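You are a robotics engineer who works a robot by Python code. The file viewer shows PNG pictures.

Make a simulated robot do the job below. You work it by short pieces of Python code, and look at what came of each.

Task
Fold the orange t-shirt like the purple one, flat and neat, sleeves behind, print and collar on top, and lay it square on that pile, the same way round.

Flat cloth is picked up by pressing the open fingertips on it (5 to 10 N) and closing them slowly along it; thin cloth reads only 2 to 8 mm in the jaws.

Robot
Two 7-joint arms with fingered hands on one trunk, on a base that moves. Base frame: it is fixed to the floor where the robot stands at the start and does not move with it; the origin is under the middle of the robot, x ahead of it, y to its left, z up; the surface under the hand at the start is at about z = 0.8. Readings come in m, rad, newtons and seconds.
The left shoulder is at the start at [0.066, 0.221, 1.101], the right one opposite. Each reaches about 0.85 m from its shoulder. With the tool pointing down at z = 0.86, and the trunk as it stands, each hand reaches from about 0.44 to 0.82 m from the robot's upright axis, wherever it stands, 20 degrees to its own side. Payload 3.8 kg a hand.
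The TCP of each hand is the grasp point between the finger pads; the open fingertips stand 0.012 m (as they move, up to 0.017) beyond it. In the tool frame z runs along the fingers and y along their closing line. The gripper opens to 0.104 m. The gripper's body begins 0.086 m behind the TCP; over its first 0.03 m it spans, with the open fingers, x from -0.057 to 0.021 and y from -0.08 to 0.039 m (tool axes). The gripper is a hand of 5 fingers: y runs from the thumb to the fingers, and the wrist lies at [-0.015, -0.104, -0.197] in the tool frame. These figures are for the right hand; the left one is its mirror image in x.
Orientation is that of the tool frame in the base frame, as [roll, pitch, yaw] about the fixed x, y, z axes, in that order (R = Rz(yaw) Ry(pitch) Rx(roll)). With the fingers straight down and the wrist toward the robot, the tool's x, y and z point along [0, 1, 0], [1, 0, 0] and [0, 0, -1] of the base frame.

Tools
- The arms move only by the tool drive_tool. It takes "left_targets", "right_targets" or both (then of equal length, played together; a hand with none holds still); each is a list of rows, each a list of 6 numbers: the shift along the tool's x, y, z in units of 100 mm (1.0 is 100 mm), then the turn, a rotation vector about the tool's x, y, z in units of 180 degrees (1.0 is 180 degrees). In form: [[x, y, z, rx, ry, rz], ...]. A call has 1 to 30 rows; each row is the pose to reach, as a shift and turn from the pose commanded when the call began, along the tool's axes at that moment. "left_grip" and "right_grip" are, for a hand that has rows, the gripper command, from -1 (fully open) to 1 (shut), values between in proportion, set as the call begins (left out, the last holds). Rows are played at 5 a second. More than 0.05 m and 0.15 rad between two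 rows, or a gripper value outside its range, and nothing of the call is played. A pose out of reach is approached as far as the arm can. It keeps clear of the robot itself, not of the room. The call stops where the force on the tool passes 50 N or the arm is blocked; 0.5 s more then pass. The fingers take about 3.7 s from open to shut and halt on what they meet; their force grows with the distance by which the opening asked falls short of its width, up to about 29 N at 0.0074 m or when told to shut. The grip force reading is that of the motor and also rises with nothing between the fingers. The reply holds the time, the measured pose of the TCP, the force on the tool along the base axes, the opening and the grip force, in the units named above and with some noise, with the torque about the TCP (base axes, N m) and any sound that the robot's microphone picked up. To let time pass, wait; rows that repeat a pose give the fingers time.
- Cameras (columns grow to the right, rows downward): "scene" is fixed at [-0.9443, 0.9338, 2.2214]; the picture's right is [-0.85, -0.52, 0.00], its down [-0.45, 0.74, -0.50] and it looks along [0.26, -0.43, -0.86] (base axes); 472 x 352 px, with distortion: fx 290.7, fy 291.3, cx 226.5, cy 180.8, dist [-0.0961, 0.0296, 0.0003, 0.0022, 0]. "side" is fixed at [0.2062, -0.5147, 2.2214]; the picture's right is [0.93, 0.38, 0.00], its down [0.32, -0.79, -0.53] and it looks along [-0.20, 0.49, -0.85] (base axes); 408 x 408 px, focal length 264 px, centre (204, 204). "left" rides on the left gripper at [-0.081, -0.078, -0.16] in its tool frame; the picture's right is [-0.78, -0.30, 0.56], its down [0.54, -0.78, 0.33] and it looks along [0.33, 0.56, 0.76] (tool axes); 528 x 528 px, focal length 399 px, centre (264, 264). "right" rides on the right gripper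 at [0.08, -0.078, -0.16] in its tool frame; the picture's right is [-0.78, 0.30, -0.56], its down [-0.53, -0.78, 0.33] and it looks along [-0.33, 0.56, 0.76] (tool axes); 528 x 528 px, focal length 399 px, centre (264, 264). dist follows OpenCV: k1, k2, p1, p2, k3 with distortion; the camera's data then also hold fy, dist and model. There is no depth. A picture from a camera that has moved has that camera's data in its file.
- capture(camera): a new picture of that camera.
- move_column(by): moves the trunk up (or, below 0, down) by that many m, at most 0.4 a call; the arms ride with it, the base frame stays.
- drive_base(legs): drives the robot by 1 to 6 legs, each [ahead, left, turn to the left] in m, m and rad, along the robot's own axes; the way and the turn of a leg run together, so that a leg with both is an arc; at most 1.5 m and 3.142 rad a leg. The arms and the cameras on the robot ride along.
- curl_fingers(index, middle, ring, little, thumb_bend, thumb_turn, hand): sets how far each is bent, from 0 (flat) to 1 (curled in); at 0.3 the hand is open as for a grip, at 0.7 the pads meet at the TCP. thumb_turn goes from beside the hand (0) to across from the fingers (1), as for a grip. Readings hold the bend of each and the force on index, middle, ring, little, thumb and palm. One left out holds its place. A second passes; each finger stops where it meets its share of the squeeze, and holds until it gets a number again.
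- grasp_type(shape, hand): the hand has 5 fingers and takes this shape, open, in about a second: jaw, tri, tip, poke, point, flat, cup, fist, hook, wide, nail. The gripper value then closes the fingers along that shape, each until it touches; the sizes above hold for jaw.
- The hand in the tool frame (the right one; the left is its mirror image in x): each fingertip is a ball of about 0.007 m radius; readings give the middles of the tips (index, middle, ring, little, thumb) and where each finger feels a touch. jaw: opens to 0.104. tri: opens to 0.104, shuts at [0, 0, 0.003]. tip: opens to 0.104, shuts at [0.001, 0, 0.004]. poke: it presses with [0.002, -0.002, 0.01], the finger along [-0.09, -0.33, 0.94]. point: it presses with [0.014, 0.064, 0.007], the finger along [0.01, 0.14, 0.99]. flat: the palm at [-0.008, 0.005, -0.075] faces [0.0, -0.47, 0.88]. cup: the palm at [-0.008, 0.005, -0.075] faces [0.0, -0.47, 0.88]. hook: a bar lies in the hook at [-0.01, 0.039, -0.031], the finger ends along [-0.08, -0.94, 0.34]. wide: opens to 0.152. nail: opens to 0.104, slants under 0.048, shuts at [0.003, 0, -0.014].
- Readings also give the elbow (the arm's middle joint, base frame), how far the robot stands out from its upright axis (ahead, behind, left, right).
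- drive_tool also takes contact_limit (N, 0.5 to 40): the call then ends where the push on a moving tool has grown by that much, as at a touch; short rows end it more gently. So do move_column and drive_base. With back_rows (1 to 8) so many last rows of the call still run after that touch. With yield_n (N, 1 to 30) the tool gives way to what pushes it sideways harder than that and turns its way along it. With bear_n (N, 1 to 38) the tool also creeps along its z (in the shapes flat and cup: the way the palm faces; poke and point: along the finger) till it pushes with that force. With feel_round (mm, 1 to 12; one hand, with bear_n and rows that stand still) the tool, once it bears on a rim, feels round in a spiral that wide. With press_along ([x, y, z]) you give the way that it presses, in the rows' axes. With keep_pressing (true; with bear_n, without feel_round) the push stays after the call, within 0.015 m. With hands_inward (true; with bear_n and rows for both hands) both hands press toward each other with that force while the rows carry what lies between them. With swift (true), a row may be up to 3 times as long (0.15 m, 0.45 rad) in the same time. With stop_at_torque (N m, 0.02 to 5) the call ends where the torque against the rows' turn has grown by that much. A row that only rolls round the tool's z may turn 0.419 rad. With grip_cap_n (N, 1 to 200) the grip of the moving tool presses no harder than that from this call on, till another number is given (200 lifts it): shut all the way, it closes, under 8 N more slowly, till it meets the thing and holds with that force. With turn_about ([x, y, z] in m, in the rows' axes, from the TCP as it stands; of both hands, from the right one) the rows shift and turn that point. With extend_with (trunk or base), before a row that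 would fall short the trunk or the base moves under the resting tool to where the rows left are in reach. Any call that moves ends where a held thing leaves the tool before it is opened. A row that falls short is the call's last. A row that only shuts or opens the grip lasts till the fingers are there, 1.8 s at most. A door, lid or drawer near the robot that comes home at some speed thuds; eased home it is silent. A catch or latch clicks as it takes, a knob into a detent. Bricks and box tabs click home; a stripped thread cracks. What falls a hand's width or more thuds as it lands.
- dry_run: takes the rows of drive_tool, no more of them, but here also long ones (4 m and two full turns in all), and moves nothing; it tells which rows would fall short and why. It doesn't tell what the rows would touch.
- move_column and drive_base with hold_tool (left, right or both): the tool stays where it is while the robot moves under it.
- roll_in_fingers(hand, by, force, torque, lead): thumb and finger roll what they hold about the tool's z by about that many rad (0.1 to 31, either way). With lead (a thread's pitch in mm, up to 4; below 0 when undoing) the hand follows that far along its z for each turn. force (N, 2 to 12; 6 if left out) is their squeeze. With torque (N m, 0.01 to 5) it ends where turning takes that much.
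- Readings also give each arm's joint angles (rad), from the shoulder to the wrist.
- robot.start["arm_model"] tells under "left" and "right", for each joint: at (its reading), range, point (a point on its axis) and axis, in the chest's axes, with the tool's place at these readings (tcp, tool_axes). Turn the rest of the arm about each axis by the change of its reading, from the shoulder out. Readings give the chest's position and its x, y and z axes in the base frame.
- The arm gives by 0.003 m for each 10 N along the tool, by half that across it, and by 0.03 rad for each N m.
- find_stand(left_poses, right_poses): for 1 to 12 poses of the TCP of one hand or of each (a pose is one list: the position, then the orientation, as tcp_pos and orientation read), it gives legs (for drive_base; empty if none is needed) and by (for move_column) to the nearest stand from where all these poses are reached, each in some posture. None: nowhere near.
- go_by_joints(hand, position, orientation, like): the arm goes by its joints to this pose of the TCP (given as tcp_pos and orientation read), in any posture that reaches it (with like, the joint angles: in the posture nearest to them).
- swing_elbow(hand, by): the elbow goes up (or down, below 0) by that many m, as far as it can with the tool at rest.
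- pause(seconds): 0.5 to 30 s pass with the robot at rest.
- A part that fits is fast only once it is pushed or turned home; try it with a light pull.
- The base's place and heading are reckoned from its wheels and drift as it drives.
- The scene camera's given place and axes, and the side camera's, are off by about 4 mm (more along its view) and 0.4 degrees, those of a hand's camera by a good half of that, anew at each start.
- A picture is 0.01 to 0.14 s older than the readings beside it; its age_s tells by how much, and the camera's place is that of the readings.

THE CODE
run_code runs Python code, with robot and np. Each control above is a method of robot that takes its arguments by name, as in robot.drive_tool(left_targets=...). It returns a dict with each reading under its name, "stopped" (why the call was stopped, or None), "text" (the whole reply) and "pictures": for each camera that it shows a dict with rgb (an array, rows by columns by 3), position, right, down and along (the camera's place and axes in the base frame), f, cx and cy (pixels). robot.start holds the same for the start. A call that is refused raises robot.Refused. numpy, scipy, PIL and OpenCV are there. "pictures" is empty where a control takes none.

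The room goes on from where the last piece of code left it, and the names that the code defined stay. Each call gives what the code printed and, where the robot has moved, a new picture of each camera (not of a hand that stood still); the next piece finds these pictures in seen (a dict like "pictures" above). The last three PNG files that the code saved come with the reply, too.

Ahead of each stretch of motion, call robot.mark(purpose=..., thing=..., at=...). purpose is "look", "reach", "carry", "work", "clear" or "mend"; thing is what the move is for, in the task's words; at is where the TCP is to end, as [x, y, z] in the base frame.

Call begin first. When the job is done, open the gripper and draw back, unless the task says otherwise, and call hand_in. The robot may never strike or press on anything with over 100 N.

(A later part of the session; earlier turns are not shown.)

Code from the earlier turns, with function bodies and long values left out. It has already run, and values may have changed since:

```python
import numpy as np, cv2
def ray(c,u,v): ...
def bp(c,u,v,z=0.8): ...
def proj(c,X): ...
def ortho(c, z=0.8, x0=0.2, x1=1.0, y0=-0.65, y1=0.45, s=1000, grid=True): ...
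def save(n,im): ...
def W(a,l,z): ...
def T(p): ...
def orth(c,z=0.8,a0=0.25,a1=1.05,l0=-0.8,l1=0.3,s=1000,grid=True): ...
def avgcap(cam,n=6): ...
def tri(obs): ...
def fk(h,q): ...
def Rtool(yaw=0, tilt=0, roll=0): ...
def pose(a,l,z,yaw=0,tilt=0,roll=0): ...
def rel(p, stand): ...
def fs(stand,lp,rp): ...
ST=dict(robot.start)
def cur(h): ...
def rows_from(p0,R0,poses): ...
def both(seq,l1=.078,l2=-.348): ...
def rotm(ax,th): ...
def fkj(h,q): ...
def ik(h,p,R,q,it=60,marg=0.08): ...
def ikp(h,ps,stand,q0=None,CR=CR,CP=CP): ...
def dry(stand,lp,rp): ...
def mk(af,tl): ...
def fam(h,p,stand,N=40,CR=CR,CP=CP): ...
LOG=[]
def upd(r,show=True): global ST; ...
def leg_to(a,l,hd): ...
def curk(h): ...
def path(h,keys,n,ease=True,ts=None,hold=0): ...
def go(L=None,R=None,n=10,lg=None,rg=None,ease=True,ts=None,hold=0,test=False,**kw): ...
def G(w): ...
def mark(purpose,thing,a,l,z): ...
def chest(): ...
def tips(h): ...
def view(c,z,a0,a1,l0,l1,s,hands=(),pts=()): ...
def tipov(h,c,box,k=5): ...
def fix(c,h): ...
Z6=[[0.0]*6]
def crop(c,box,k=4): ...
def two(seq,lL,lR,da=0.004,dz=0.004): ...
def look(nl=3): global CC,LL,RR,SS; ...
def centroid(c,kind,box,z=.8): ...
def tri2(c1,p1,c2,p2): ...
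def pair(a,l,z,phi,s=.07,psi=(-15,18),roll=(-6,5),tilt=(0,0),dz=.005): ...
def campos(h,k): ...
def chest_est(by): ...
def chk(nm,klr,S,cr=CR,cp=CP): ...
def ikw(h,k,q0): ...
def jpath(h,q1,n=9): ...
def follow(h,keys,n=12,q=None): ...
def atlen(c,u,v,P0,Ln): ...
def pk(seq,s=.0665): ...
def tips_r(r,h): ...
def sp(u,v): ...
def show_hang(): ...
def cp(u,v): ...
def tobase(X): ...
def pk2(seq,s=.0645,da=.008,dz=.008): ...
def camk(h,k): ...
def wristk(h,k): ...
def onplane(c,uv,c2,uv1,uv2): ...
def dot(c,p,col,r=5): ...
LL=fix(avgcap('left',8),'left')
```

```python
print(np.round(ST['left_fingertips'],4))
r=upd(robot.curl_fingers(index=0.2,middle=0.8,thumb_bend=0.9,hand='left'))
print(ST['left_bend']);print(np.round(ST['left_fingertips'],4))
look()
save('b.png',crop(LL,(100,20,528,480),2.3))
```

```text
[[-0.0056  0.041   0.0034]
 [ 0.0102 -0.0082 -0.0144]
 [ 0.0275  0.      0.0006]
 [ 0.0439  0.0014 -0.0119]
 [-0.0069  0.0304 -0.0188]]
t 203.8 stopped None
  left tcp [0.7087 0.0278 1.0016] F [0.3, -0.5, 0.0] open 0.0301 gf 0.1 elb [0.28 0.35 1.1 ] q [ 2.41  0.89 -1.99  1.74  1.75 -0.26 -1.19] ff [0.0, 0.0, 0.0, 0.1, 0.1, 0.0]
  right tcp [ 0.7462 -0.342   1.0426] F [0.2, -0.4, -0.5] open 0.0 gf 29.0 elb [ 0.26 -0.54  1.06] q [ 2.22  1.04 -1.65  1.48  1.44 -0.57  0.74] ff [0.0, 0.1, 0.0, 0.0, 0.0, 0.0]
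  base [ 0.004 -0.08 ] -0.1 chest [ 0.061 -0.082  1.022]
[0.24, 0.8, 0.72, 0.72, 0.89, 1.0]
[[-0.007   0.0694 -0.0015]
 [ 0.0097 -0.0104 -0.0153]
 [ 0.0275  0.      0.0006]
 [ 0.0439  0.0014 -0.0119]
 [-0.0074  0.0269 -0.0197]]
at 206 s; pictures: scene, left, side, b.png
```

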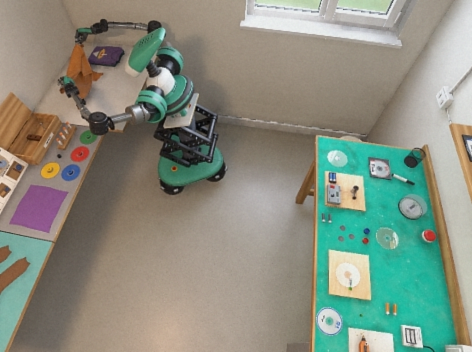

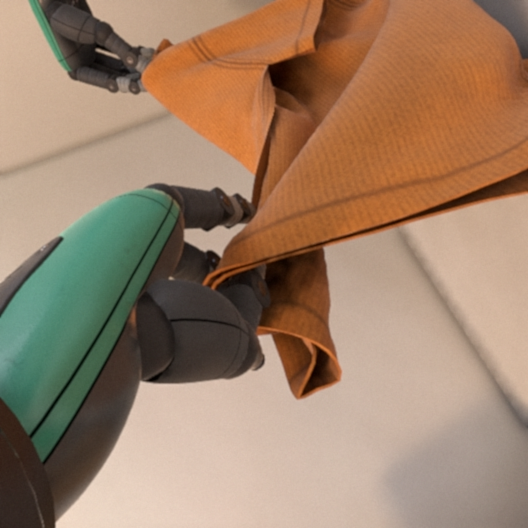

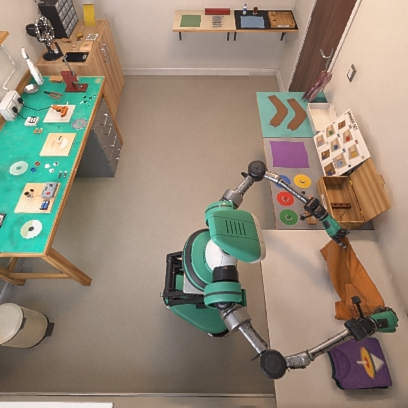

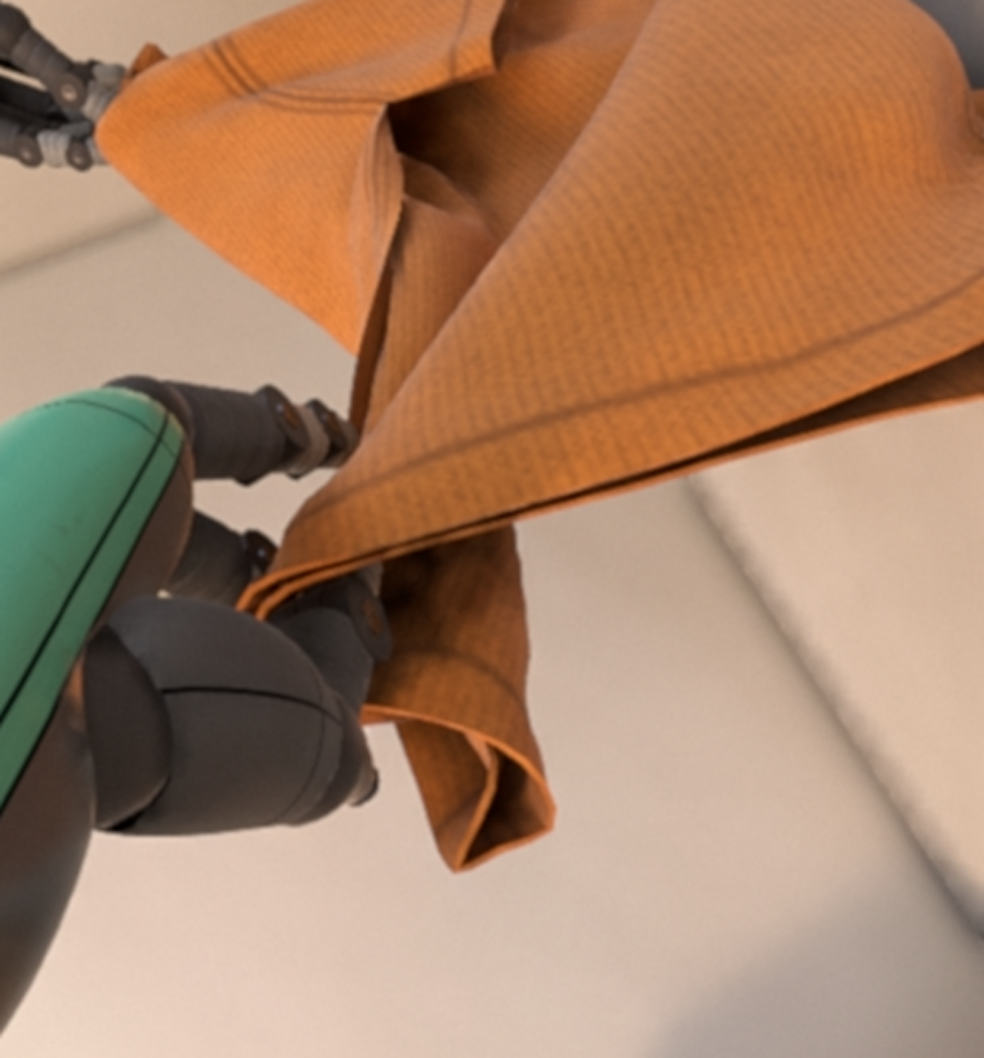

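```python
r=upd(robot.curl_fingers(index=0.55,middle=0.8,thumb_bend=0.9,hand='left'))
print(ST['left_bend']);print(np.round(ST['left_fingertips'],4))
mark('mend','orange t-shirt: lift it spread, so that the folds fall open',0.84,0.085,1.18)
Lk=[(0.77,0.07,1.10,-90,0,72),(0.84,0.085,1.18,-85,0,76)]
Rk=[(0.785,-0.335,1.11,6,42,30),(0.84,-0.33,1.175,5,52,35)]
r=go(L=Lk,R=Rk,n=16)
look()
save('b.png',np.hstack([LL['rgb'],RR['rgb']]))
save('s.png',np.hstack([crop(SS,(305,220,408,330),6),crop(CC,(25,20,135,130),6)]))
```

```text
t 207.5 stopped None
  left tcp [0.7088 0.0277 1.0016] F [0.3, -0.3, -0.1] open 0.013 gf 0.0 elb [0.28 0.35 1.1 ] q [ 2.41  0.89 -1.99  1.74  1.75 -0.26 -1.19] ff [0.0, 0.1, 0.0, 0.1, 0.1, 0.0]
  right tcp [ 0.7462 -0.3418  1.0426] F [0.0, -0.4, -0.6] open 0.0 gf 28.7 elb [ 0.26 -0.54  1.06] q [ 2.22  1.04 -1.65  1.48  1.44 -0.57  0.74] ff [0.1, 0.1, 0.0, 0.0, 0.1, 0.0]
  base [ 0.004 -0.08 ] -0.1 chest [ 0.061 -0.082  1.022]
[0.43, 0.8, 0.72, 0.72, 0.87, 1.0]
[[-0.006   0.0394  0.0061]
 [ 0.0097 -0.0104 -0.0153]
 [ 0.0275  0.      0.0006]
 [ 0.0439  0.0014 -0.0119]
 [-0.0075  0.0264 -0.0193]]
t 211.5 stopped None
  left tcp [0.8405 0.0834 1.1798] F [1.2, -2.8, -0.2] open 0.0099 gf 0.1 elb [0.35 0.25 1.12] q [ 2.28  0.48 -1.55  0.8   2.08 -0.62 -1.78] ff [0.0, 0.1, 0.0, 0.1, 0.1, 0.0]
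  right tcp [ 0.8404 -0.3289  1.1749] F [-0.8, 1.6, -0.4] open 0.0 gf 28.8 elb [ 0.33 -0.47  1.09] q [ 2.22  0.7  -1.56  1.06  0.99 -0.44  1.26] ff [0.0, 0.0, 0.1, 0.0, 0.1, 0.0]
  base [ 0.004 -0.08 ] -0.1 chest [ 0.06  -0.082  1.023]
at 212 s; pictures: scene, right, left, side, b.png, s.png
```

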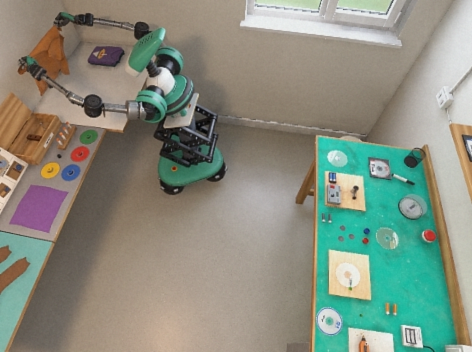

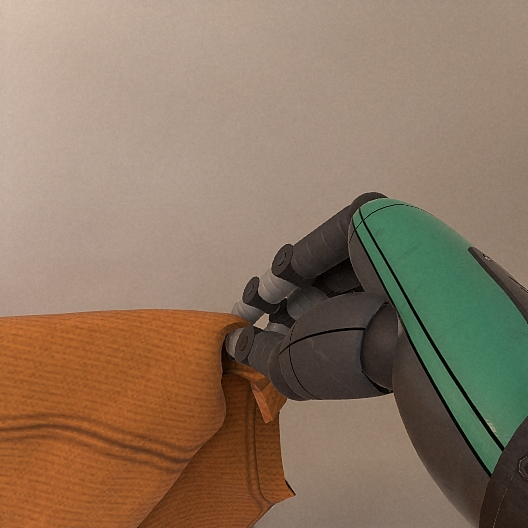

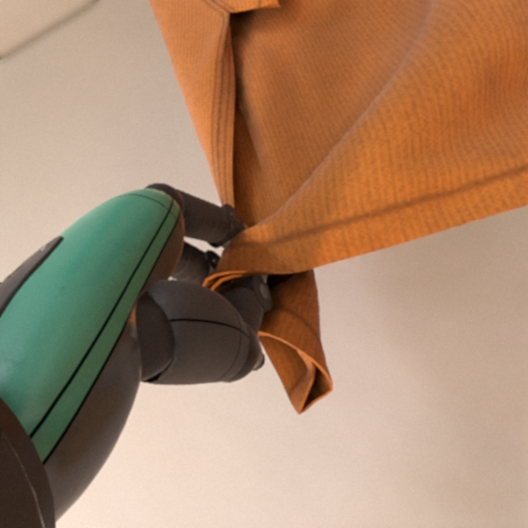

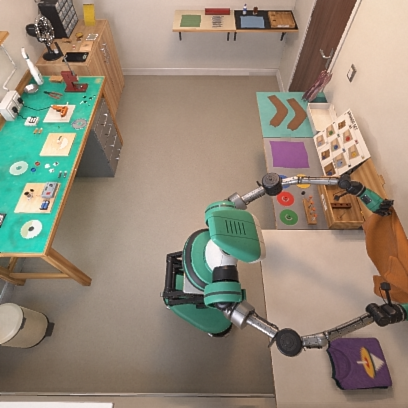

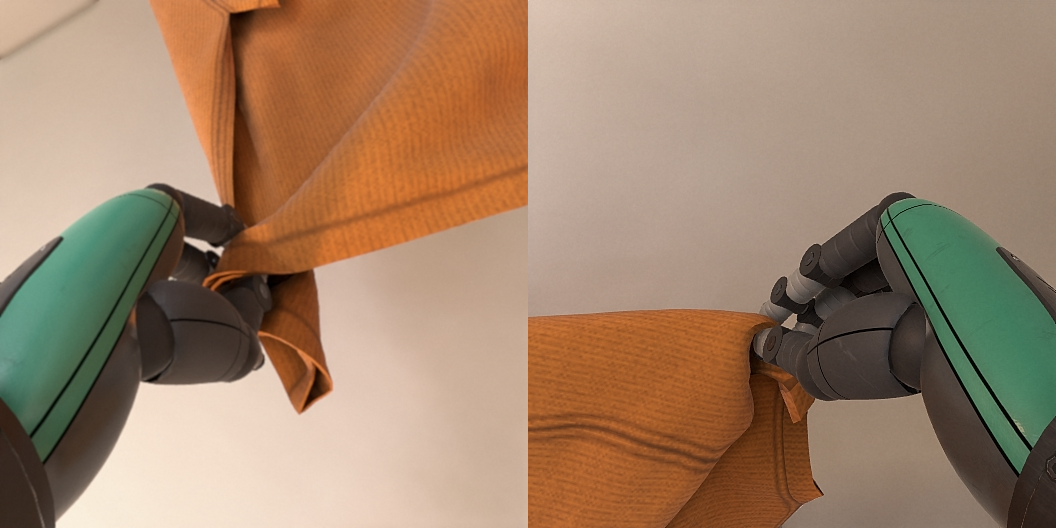

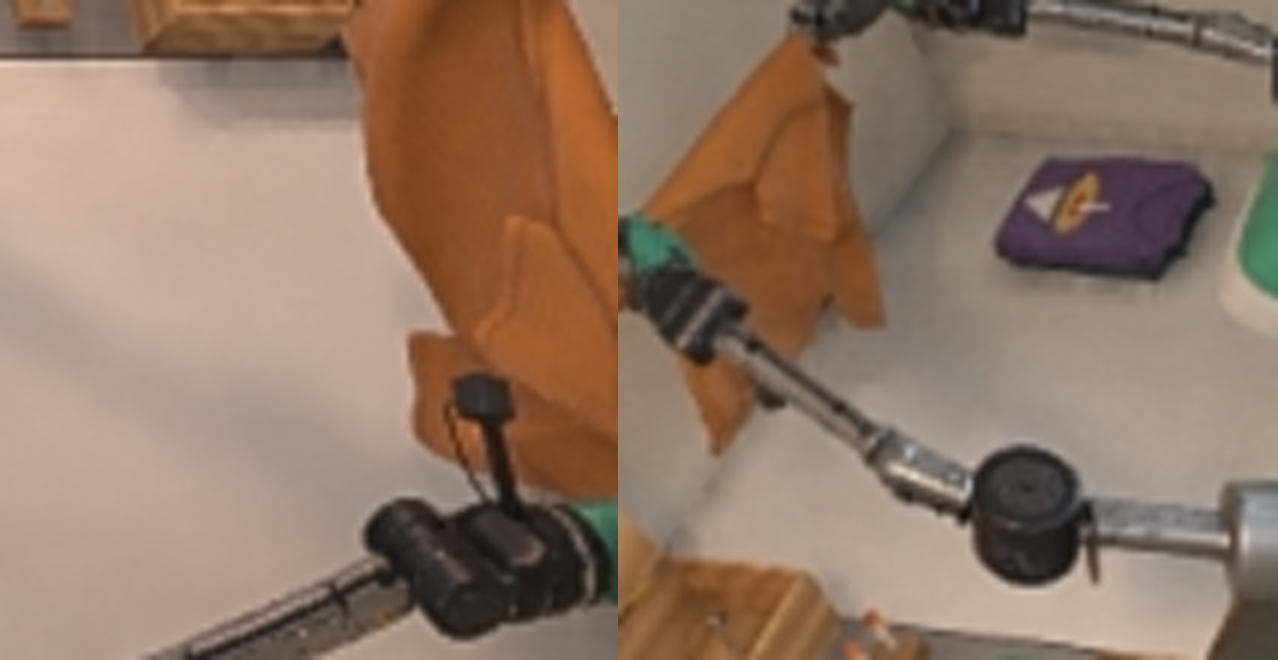

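```python
def tr(*obs):
    X,res=tri(list(obs));return T(X).round(3),res
print('sleeve under',tr((SS,373.3,275.8),(CC,61.2,73.7)))
print('sleeve tip',tr((SS,374.2,293.3),(CC,69.5,74.5)))
print('hem',tr((SS,362.5,223.3),(CC,41.7,95.8)))
print('collar tip far',tr((RR,294,494),(CC,25+(850-618)/6,20+103/6)))
save('s.png',crop(SS,(330,170,408,330),6))
```

```text
sleeve under (array([ 0.841, -0.167,  0.938]), [array([ 2.5, -1. ]), array([1.8, 0.6])])
sleeve tip (array([ 0.851, -0.238,  0.874]), [array([ 1.3, -0.4]), array([0.9, 0.3])])
hem (array([0.833, 0.093, 0.987]), [array([ 0.3, -0.1]), array([0.2, 0.1])])
collar tip far (array([ 0.843, -0.35 ,  1.093]), [array([ -4.1, -18.5]), array([1.3, 0.8])])
at 212 s; pictures: s.png
```

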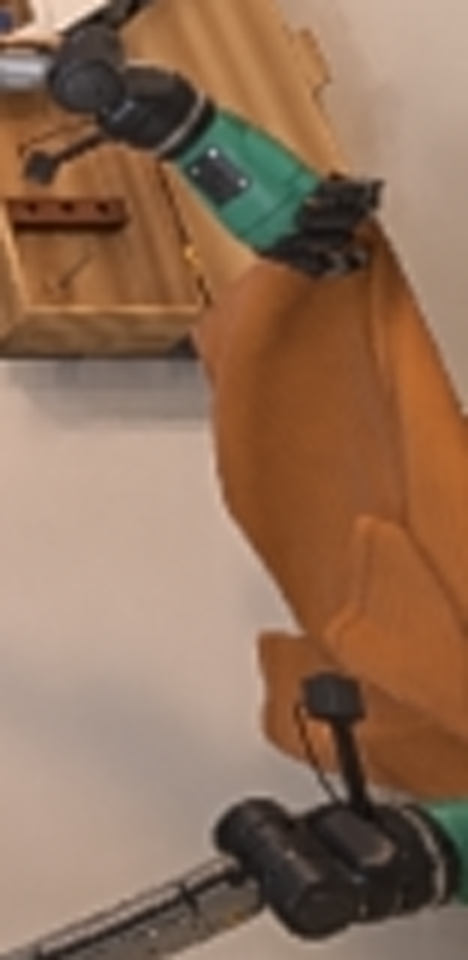

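```python
def ovl(c,box,k,pts):
    im=crop(c,box,k).copy()
    for p in pts:
        u,v=proj(c,W(*p));cv2.circle(im,(int((u+.5-box[0])*k),int((v+.5-box[1])*k)),5,(0,255,0),1)
    return im
SS=avgcap('side',12);CC=avgcap('scene',12)
pts=list(tips('left')[[0,4]])+list(tips('right')[[0,4]])+[(0.84,0.08,z) for z in(1.1,1.05,1.0,0.95,0.9)]+[(0.84,-0.15,z) for z in(1.1,1.05,1.0,0.95,0.9)]
save('s.png',ovl(SS,(345,185,408,310),8,pts));save('c.png',ovl(CC,(10,10,90,110),10,pts))
print('armpit',tr((SS,379,276),(CC,60.3,70)))
```

```text
armpit (array([ 0.847, -0.177,  0.963]), [array([ 1.5, -0.6]), array([1.1, 0.4])])
at 212 s; pictures: s.png, c.png
```

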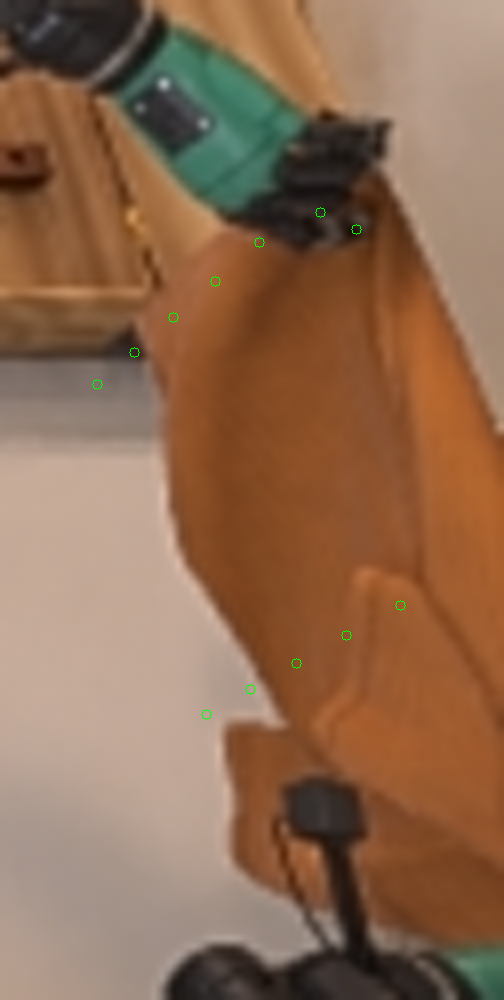

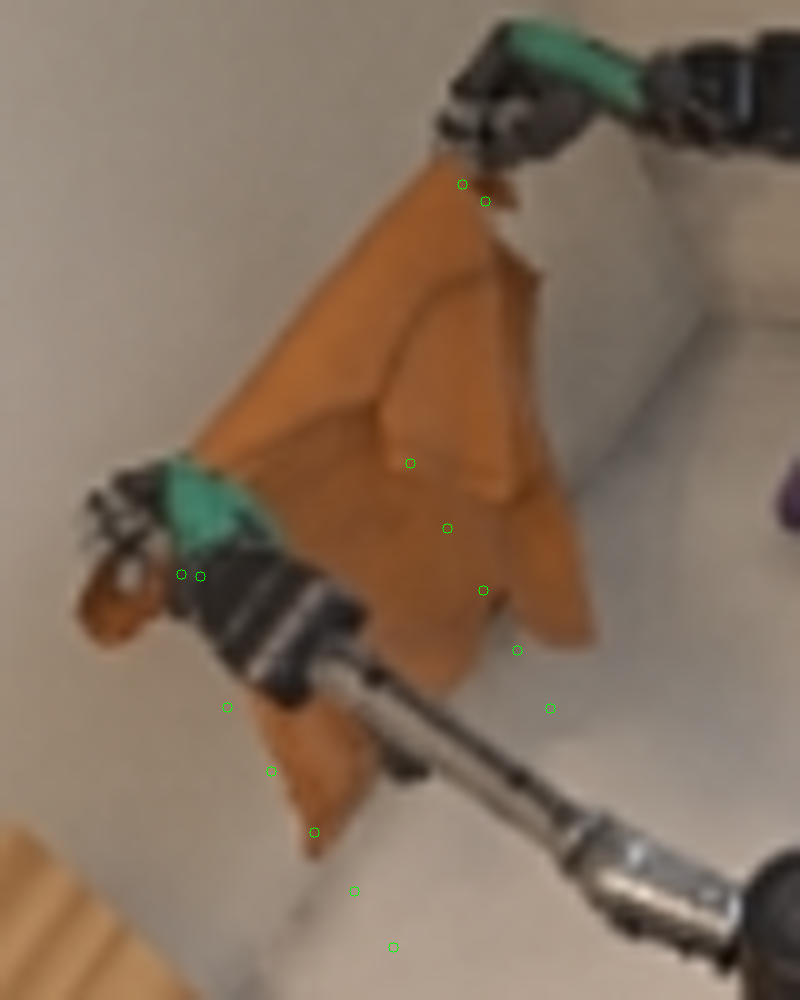

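```python
Lk=[(0.815,0.087,1.135,-85,0,76),(0.74,0.09,1.065,-85,0,76),(0.65,0.093,0.98,-85,0,74),(0.575,0.095,0.915,-85,0,70),(0.53,0.095,0.895,-85,0,68)]
Rk=[(0.815,-0.324,1.13,6,50,34),(0.74,-0.32,1.055,10,44,30),(0.65,-0.315,0.965,18,36,24),(0.575,-0.312,0.89,26,28,17),(0.53,-0.31,0.86,30,25,14)]
ts=[0,.13,.37,.64,.87,1]
go(L=Lk,R=Rk,n=26,ts=ts,test=True)
for h,K in(('left',Lk),('right',Rk)):
    q,e=follow(h,K,26);cR,cP=chest();print(h,q.round(2),round(e,4),'elb',T(cR@fkj(h,q)[2][3]+cP).round(2),'wr',wristk(h,K[-1]).round(2),'cam',campos(h,K[-1]).round(2))
```

```text
DRY: every row is in reach
left [ 2.02  1.53 -1.81  2.43  0.66 -0.36 -0.43] 0.0189 elb [0.14 0.43 1.01] wr [0.34 0.18 0.98] cam [0.35 0.16 0.88]
right [ 2.1   1.63 -1.85  2.21  1.66 -0.43  0.12] 0.0003 elb [ 0.11 -0.6   1.  ] wr [ 0.4  -0.44  0.99] cam [ 0.38 -0.34  0.99]
at 212 s; pictures: scene, side
```

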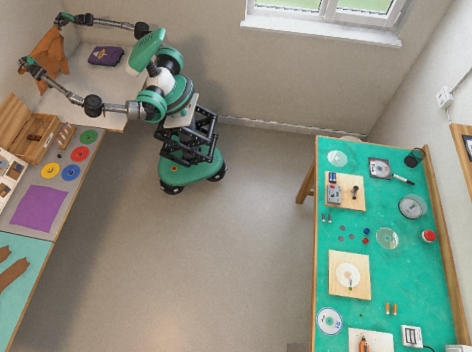

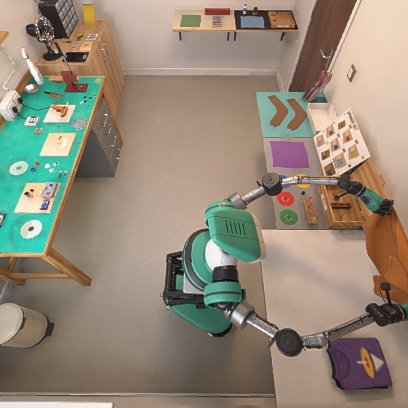

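```python
Lk=[(0.815,0.087,1.135,-85,0,76),(0.745,0.09,1.065,-85,0,76),(0.66,0.093,0.98,-85,0,73),(0.592,0.095,0.915,-86,0,68),(0.552,0.095,0.893,-88,0,63)]
Rk=[(0.815,-0.324,1.13,6,50,34),(0.745,-0.32,1.055,9,44,30),(0.66,-0.315,0.965,14,36,24),(0.592,-0.312,0.89,19,28,18),(0.552,-0.31,0.862,22,24,14)]
mark('mend','orange t-shirt: lay it out flat, face up',0.552,0.095,0.893)
r=go(L=Lk,R=Rk,n=26,ts=ts)
look()
save('b.png',np.hstack([LL['rgb'],RR['rgb']]))
save('s.png',view(SS,0.803,0.35,1.0,-0.7,0.25,1100))
```

```text
t 217.8 stopped None
  left tcp [0.5517 0.0959 0.8931] F [0.6, -0.7, -0.2] open 0.0096 gf 0.0 elb [0.15 0.43 1.02] q [ 2.22  1.5  -1.96  2.38  0.98 -0.38 -0.66] ff [0.0, 0.0, 0.0, 0.0, 0.1, 0.0]
  right tcp [ 0.5522 -0.3106  0.8617] F [-0.2, -0.1, -0.3] open 0.0 gf 29.0 elb [ 0.13 -0.6   1.01] q [ 2.01  1.57 -1.75  2.22  1.25 -0.46  0.6 ] ff [0.0, 0.1, 0.0, 0.1, 0.0, 0.0]
  base [ 0.004 -0.08 ] -0.1 chest [ 0.06  -0.082  1.022]
at 218 s; pictures: scene, right, left, side, b.png, s.png
```

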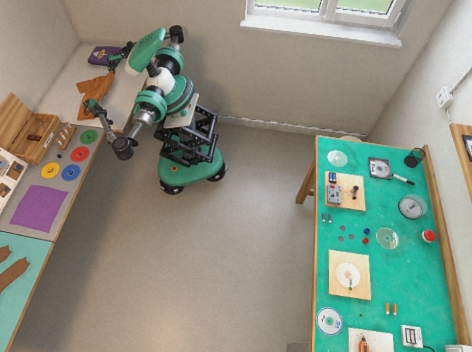

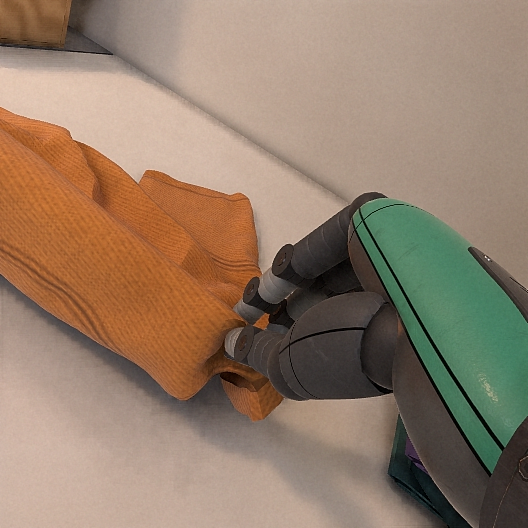

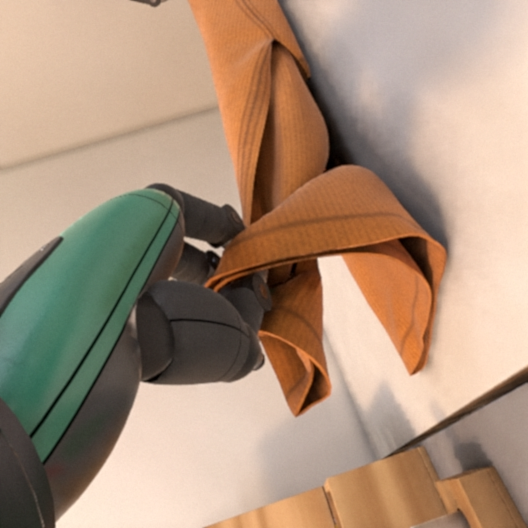

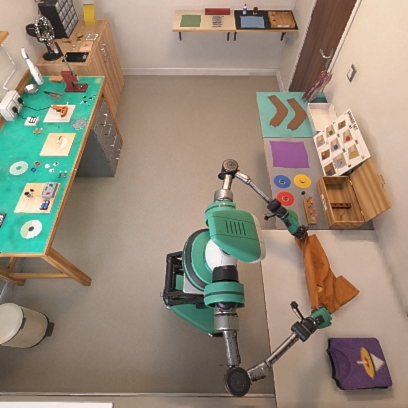

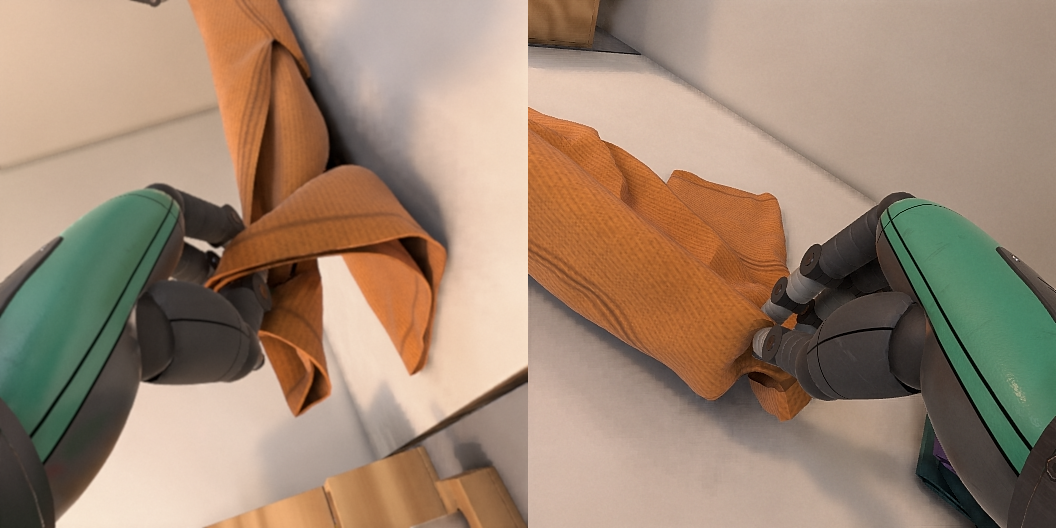

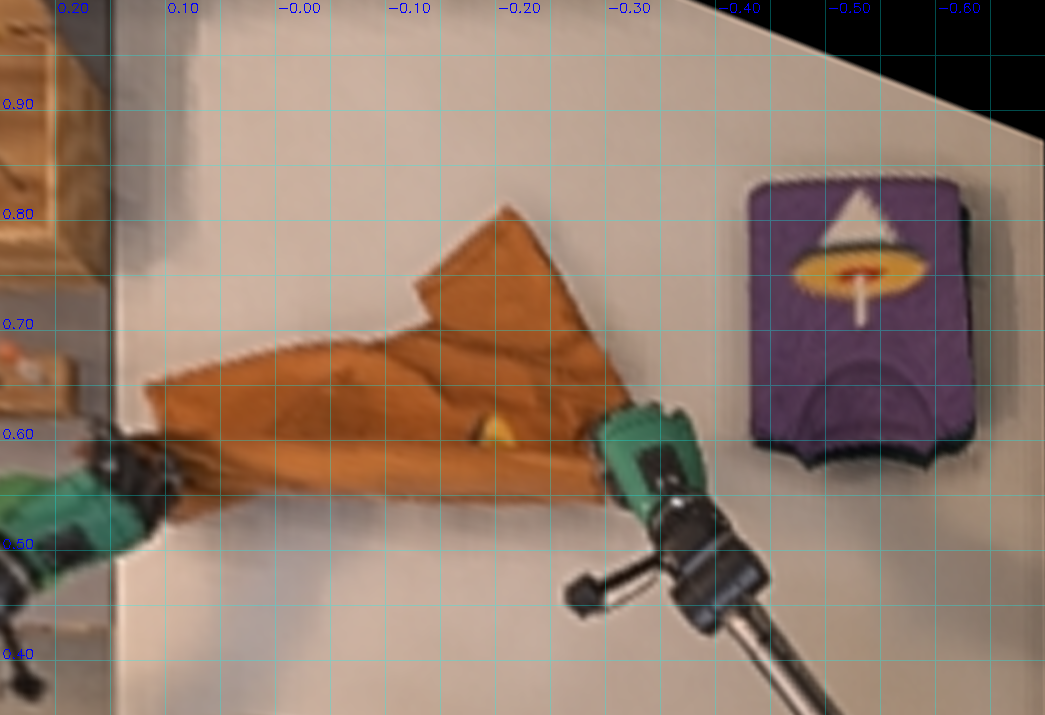

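```python
mark('mend','orange t-shirt: draw it flat',0.452,0.095,0.893)
r=upd(robot.drive_base(legs=[[-0.10,0.0,0.0]]))
look()
save('b.png',np.hstack([LL['rgb'],RR['rgb']]))
save('s.png',view(SS,0.803,0.3,0.95,-0.7,0.25,1100))
```

```text
t 219.9 stopped None
  left tcp [0.4509 0.0949 0.8926] F [0.6, -0.8, -0.5] open 0.0096 gf 0.0 elb [0.05 0.43 1.02] q [ 2.22  1.5  -1.96  2.38  0.99 -0.38 -0.66] ff [0.1, 0.0, 0.1, 0.1, 0.0, 0.1]
  right tcp [ 0.451  -0.3118  0.8616] F [-0.2, 0.0, -0.5] open 0.0 gf 29.0 elb [ 0.03 -0.6   1.01] q [ 2.01  1.57 -1.75  2.22  1.25 -0.47  0.6 ] ff [0.0, 0.0, 0.1, 0.0, 0.1, 0.0]
  base [-0.102 -0.083] 0.1 chest [-0.04  -0.082  1.022]
at 220 s; pictures: scene, right, left, side, b.png, s.png
```

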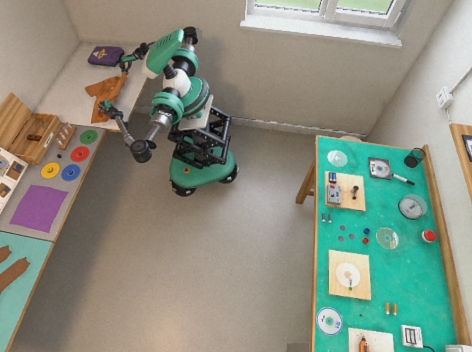

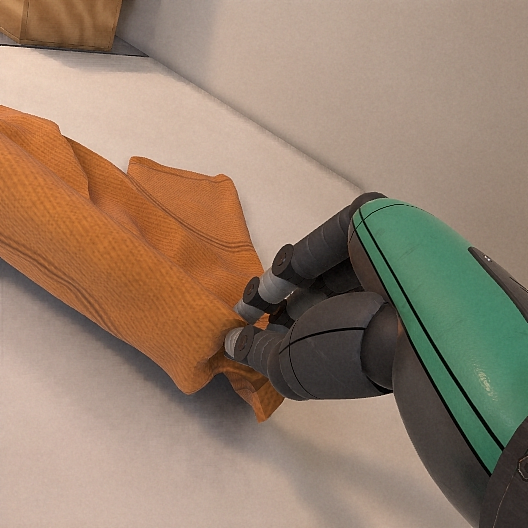

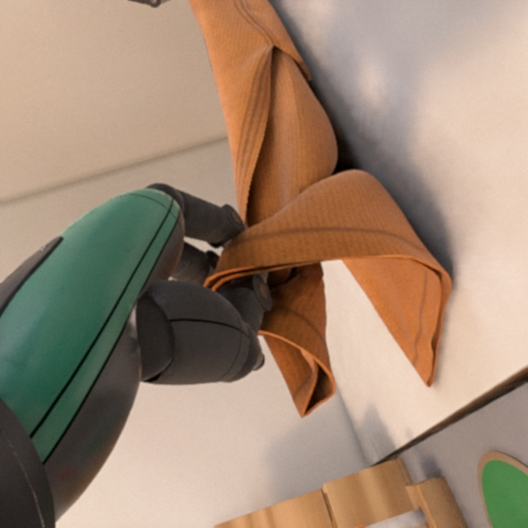

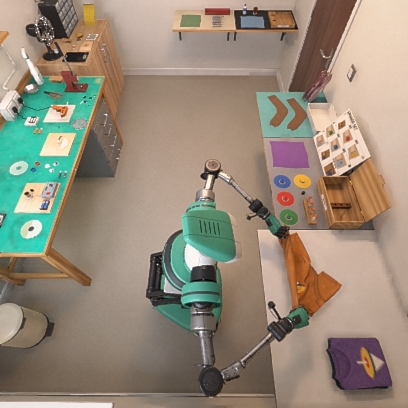

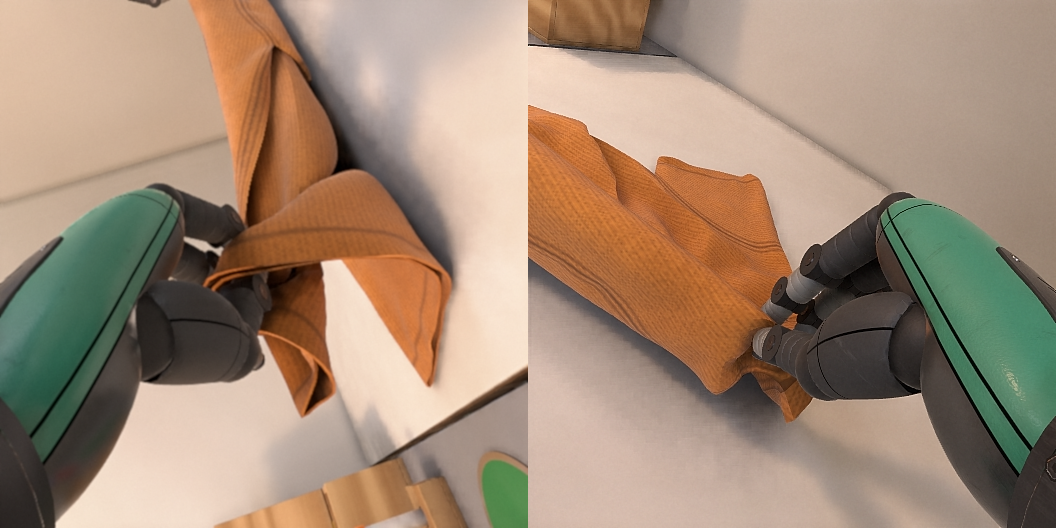

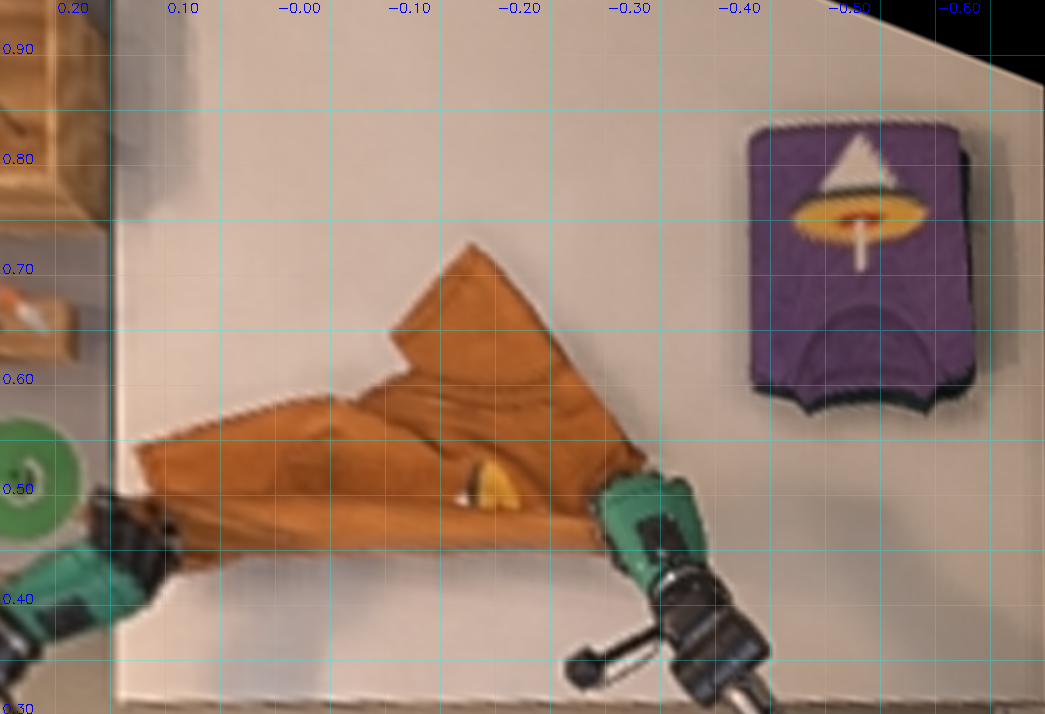

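```python
mark('clear','orange t-shirt: set the near shoulder down and let go',0.43,-0.318,0.83)
r=go(R=[(0.43,-0.318,0.828,20,16,8)],n=7)
r=upd(robot.drive_tool(right_targets=Z6*4,right_grip=G(0.04)))
mark('reach','orange t-shirt: far shoulder, on the fold line',0.555,-0.30,0.81)
r=go(R=[(0.435,-0.325,0.875,18,14,6),(0.52,-0.31,0.90,12,4,0)],n=10)
look()
save('b.png',np.hstack([LL['rgb'],RR['rgb']]))
save('s.png',view(SS,0.803,0.3,0.95,-0.7,0.25,1100))
save('r.png',view(RR,0.800,0.40,0.76,-0.42,-0.08,2800))
```

```text
t 221.6 stopped None
  left tcp [0.4505 0.0947 0.893 ] F [0.8, -2.2, -0.6] open 0.0096 gf 0.1 elb [0.05 0.43 1.02] q [ 2.22  1.5  -1.96  2.38  0.99 -0.38 -0.66] ff [0.0, 0.1, 0.0, 0.1, 0.0, 0.0]
  right tcp [ 0.4299 -0.3174  0.8291] F [-0.7, 1.5, 0.3] open 0.0 gf 28.8 elb [ 0.03 -0.6   1.01] q [ 1.98  1.56 -1.74  2.27  1.17 -0.62  0.61] ff [0.0, 0.0, 0.0, 0.0, 0.0, 0.0]
  base [-0.102 -0.083] 0.1 chest [-0.041 -0.082  1.022]
t 223.6 stopped None
  left tcp [0.4505 0.0951 0.8931] F [0.1, -0.4, -0.1] open 0.0093 gf 0.1 elb [0.05 0.43 1.02] q [ 2.22  1.5  -1.96  2.38  0.99 -0.38 -0.66] ff [0.0, 0.0, 0.0, 0.0, 0.0, 0.1]
  right tcp [ 0.4299 -0.3175  0.8287] F [0.0, -0.6, -0.2] open 0.0403 gf 0.0 elb [ 0.03 -0.6   1.01] q [ 1.98  1.56 -1.74  2.26  1.17 -0.62  0.61] ff [0.1, 0.0, 0.0, 0.0, 0.0, 0.0]
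  base [-0.102 -0.083] 0.1 chest [-0.041 -0.082  1.022]
t 226.1 stopped None
  left tcp [0.4505 0.0951 0.8931] F [0.1, -0.4, -0.1] open 0.0093 gf 0.0 elb [0.05 0.43 1.02] q [ 2.22  1.5  -1.96  2.38  0.98 -0.38 -0.66] ff [0.0, 0.0, 0.0, 0.0, 0.0, 0.0]
  right tcp [ 0.5197 -0.3103  0.8998] F [-0.2, -0.5, -0.2] open 0.0403 gf 0.1 elb [ 0.15 -0.55  1.05] q [ 2.13  1.1  -1.63  1.86  1.32 -1.08  0.63] ff [0.1, 0.0, 0.0, 0.0, 0.0, 0.0]
  base [-0.102 -0.083] 0.1 chest [-0.041 -0.082  1.022]
at 226 s; pictures: scene, right, side, b.png, s.png, r.png
```

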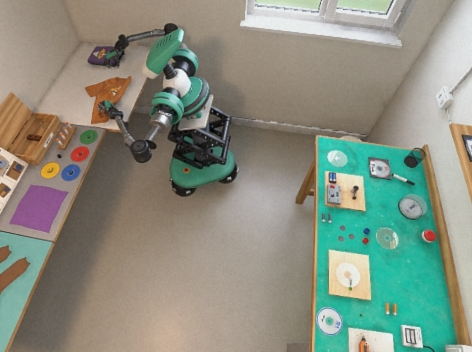

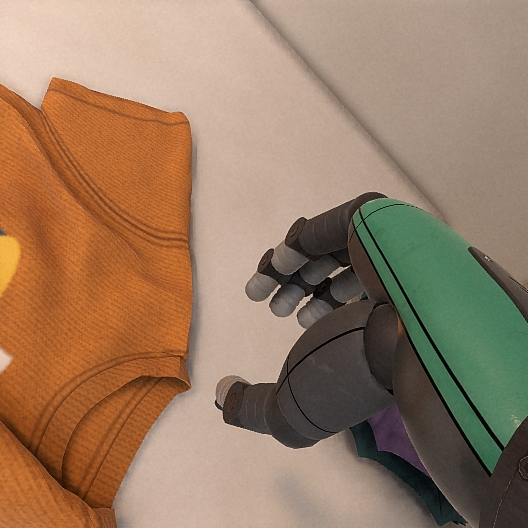

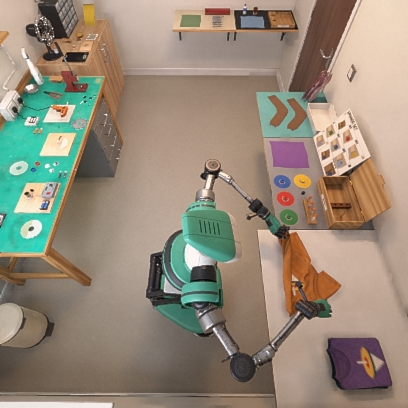

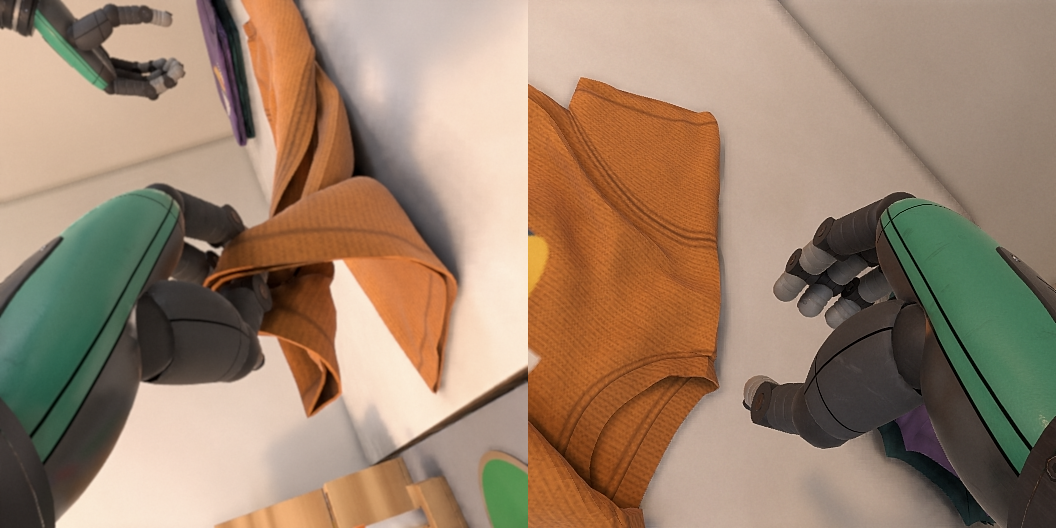

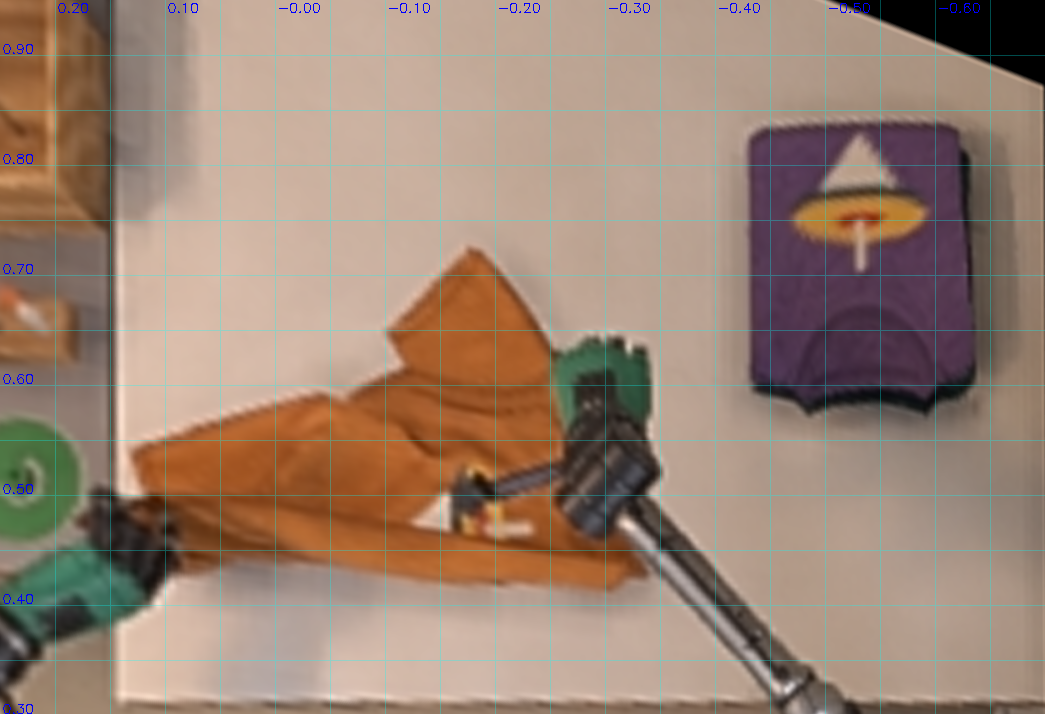

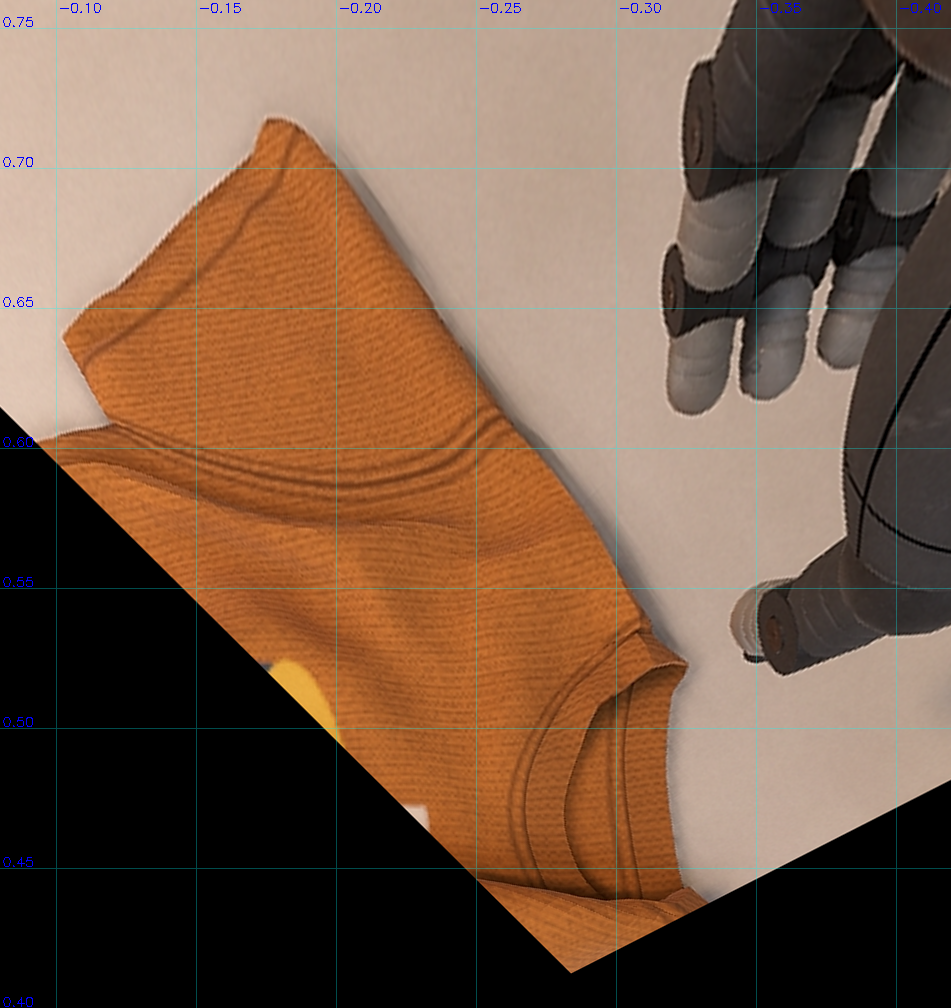

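```python
mark('reach','orange t-shirt: far shoulder, on the fold line',0.566,-0.252,0.809)
r=go(R=[(0.558,-0.262,0.858,3,0,0),(0.566,-0.252,0.822,0,0,0)],n=10)
look()
print(tips('right').round(3))
save('r.png',view(RR,0.800,0.44,0.70,-0.36,-0.10,3500,hands=('right',)))
```

```text
t 228.5 stopped None
  left tcp [0.4506 0.095  0.8931] F [0.3, -0.3, -0.1] open 0.0093 gf 0.2 elb [0.05 0.43 1.02] q [ 2.22  1.5  -1.96  2.38  0.98 -0.38 -0.66] ff [0.0, 0.0, 0.0, 0.1, 0.1, 0.1]
  right tcp [ 0.5655 -0.2522  0.8218] F [-0.1, -0.9, 0.0] open 0.0403 gf 0.1 elb [ 0.22 -0.49  1.04] q [ 2.02  0.79 -1.72  1.64  1.14 -1.11  0.98] ff [0.0, 0.1, 0.0, 0.0, 0.0, 0.1]
  base [-0.102 -0.083] 0.1 chest [-0.041 -0.082  1.022]
[[ 0.593 -0.246  0.817]
 [ 0.593 -0.264  0.817]
 [ 0.594 -0.279  0.822]
 [ 0.595 -0.296  0.834]
 [ 0.537 -0.252  0.819]]
at 229 s; pictures: scene, right, side, r.png
```

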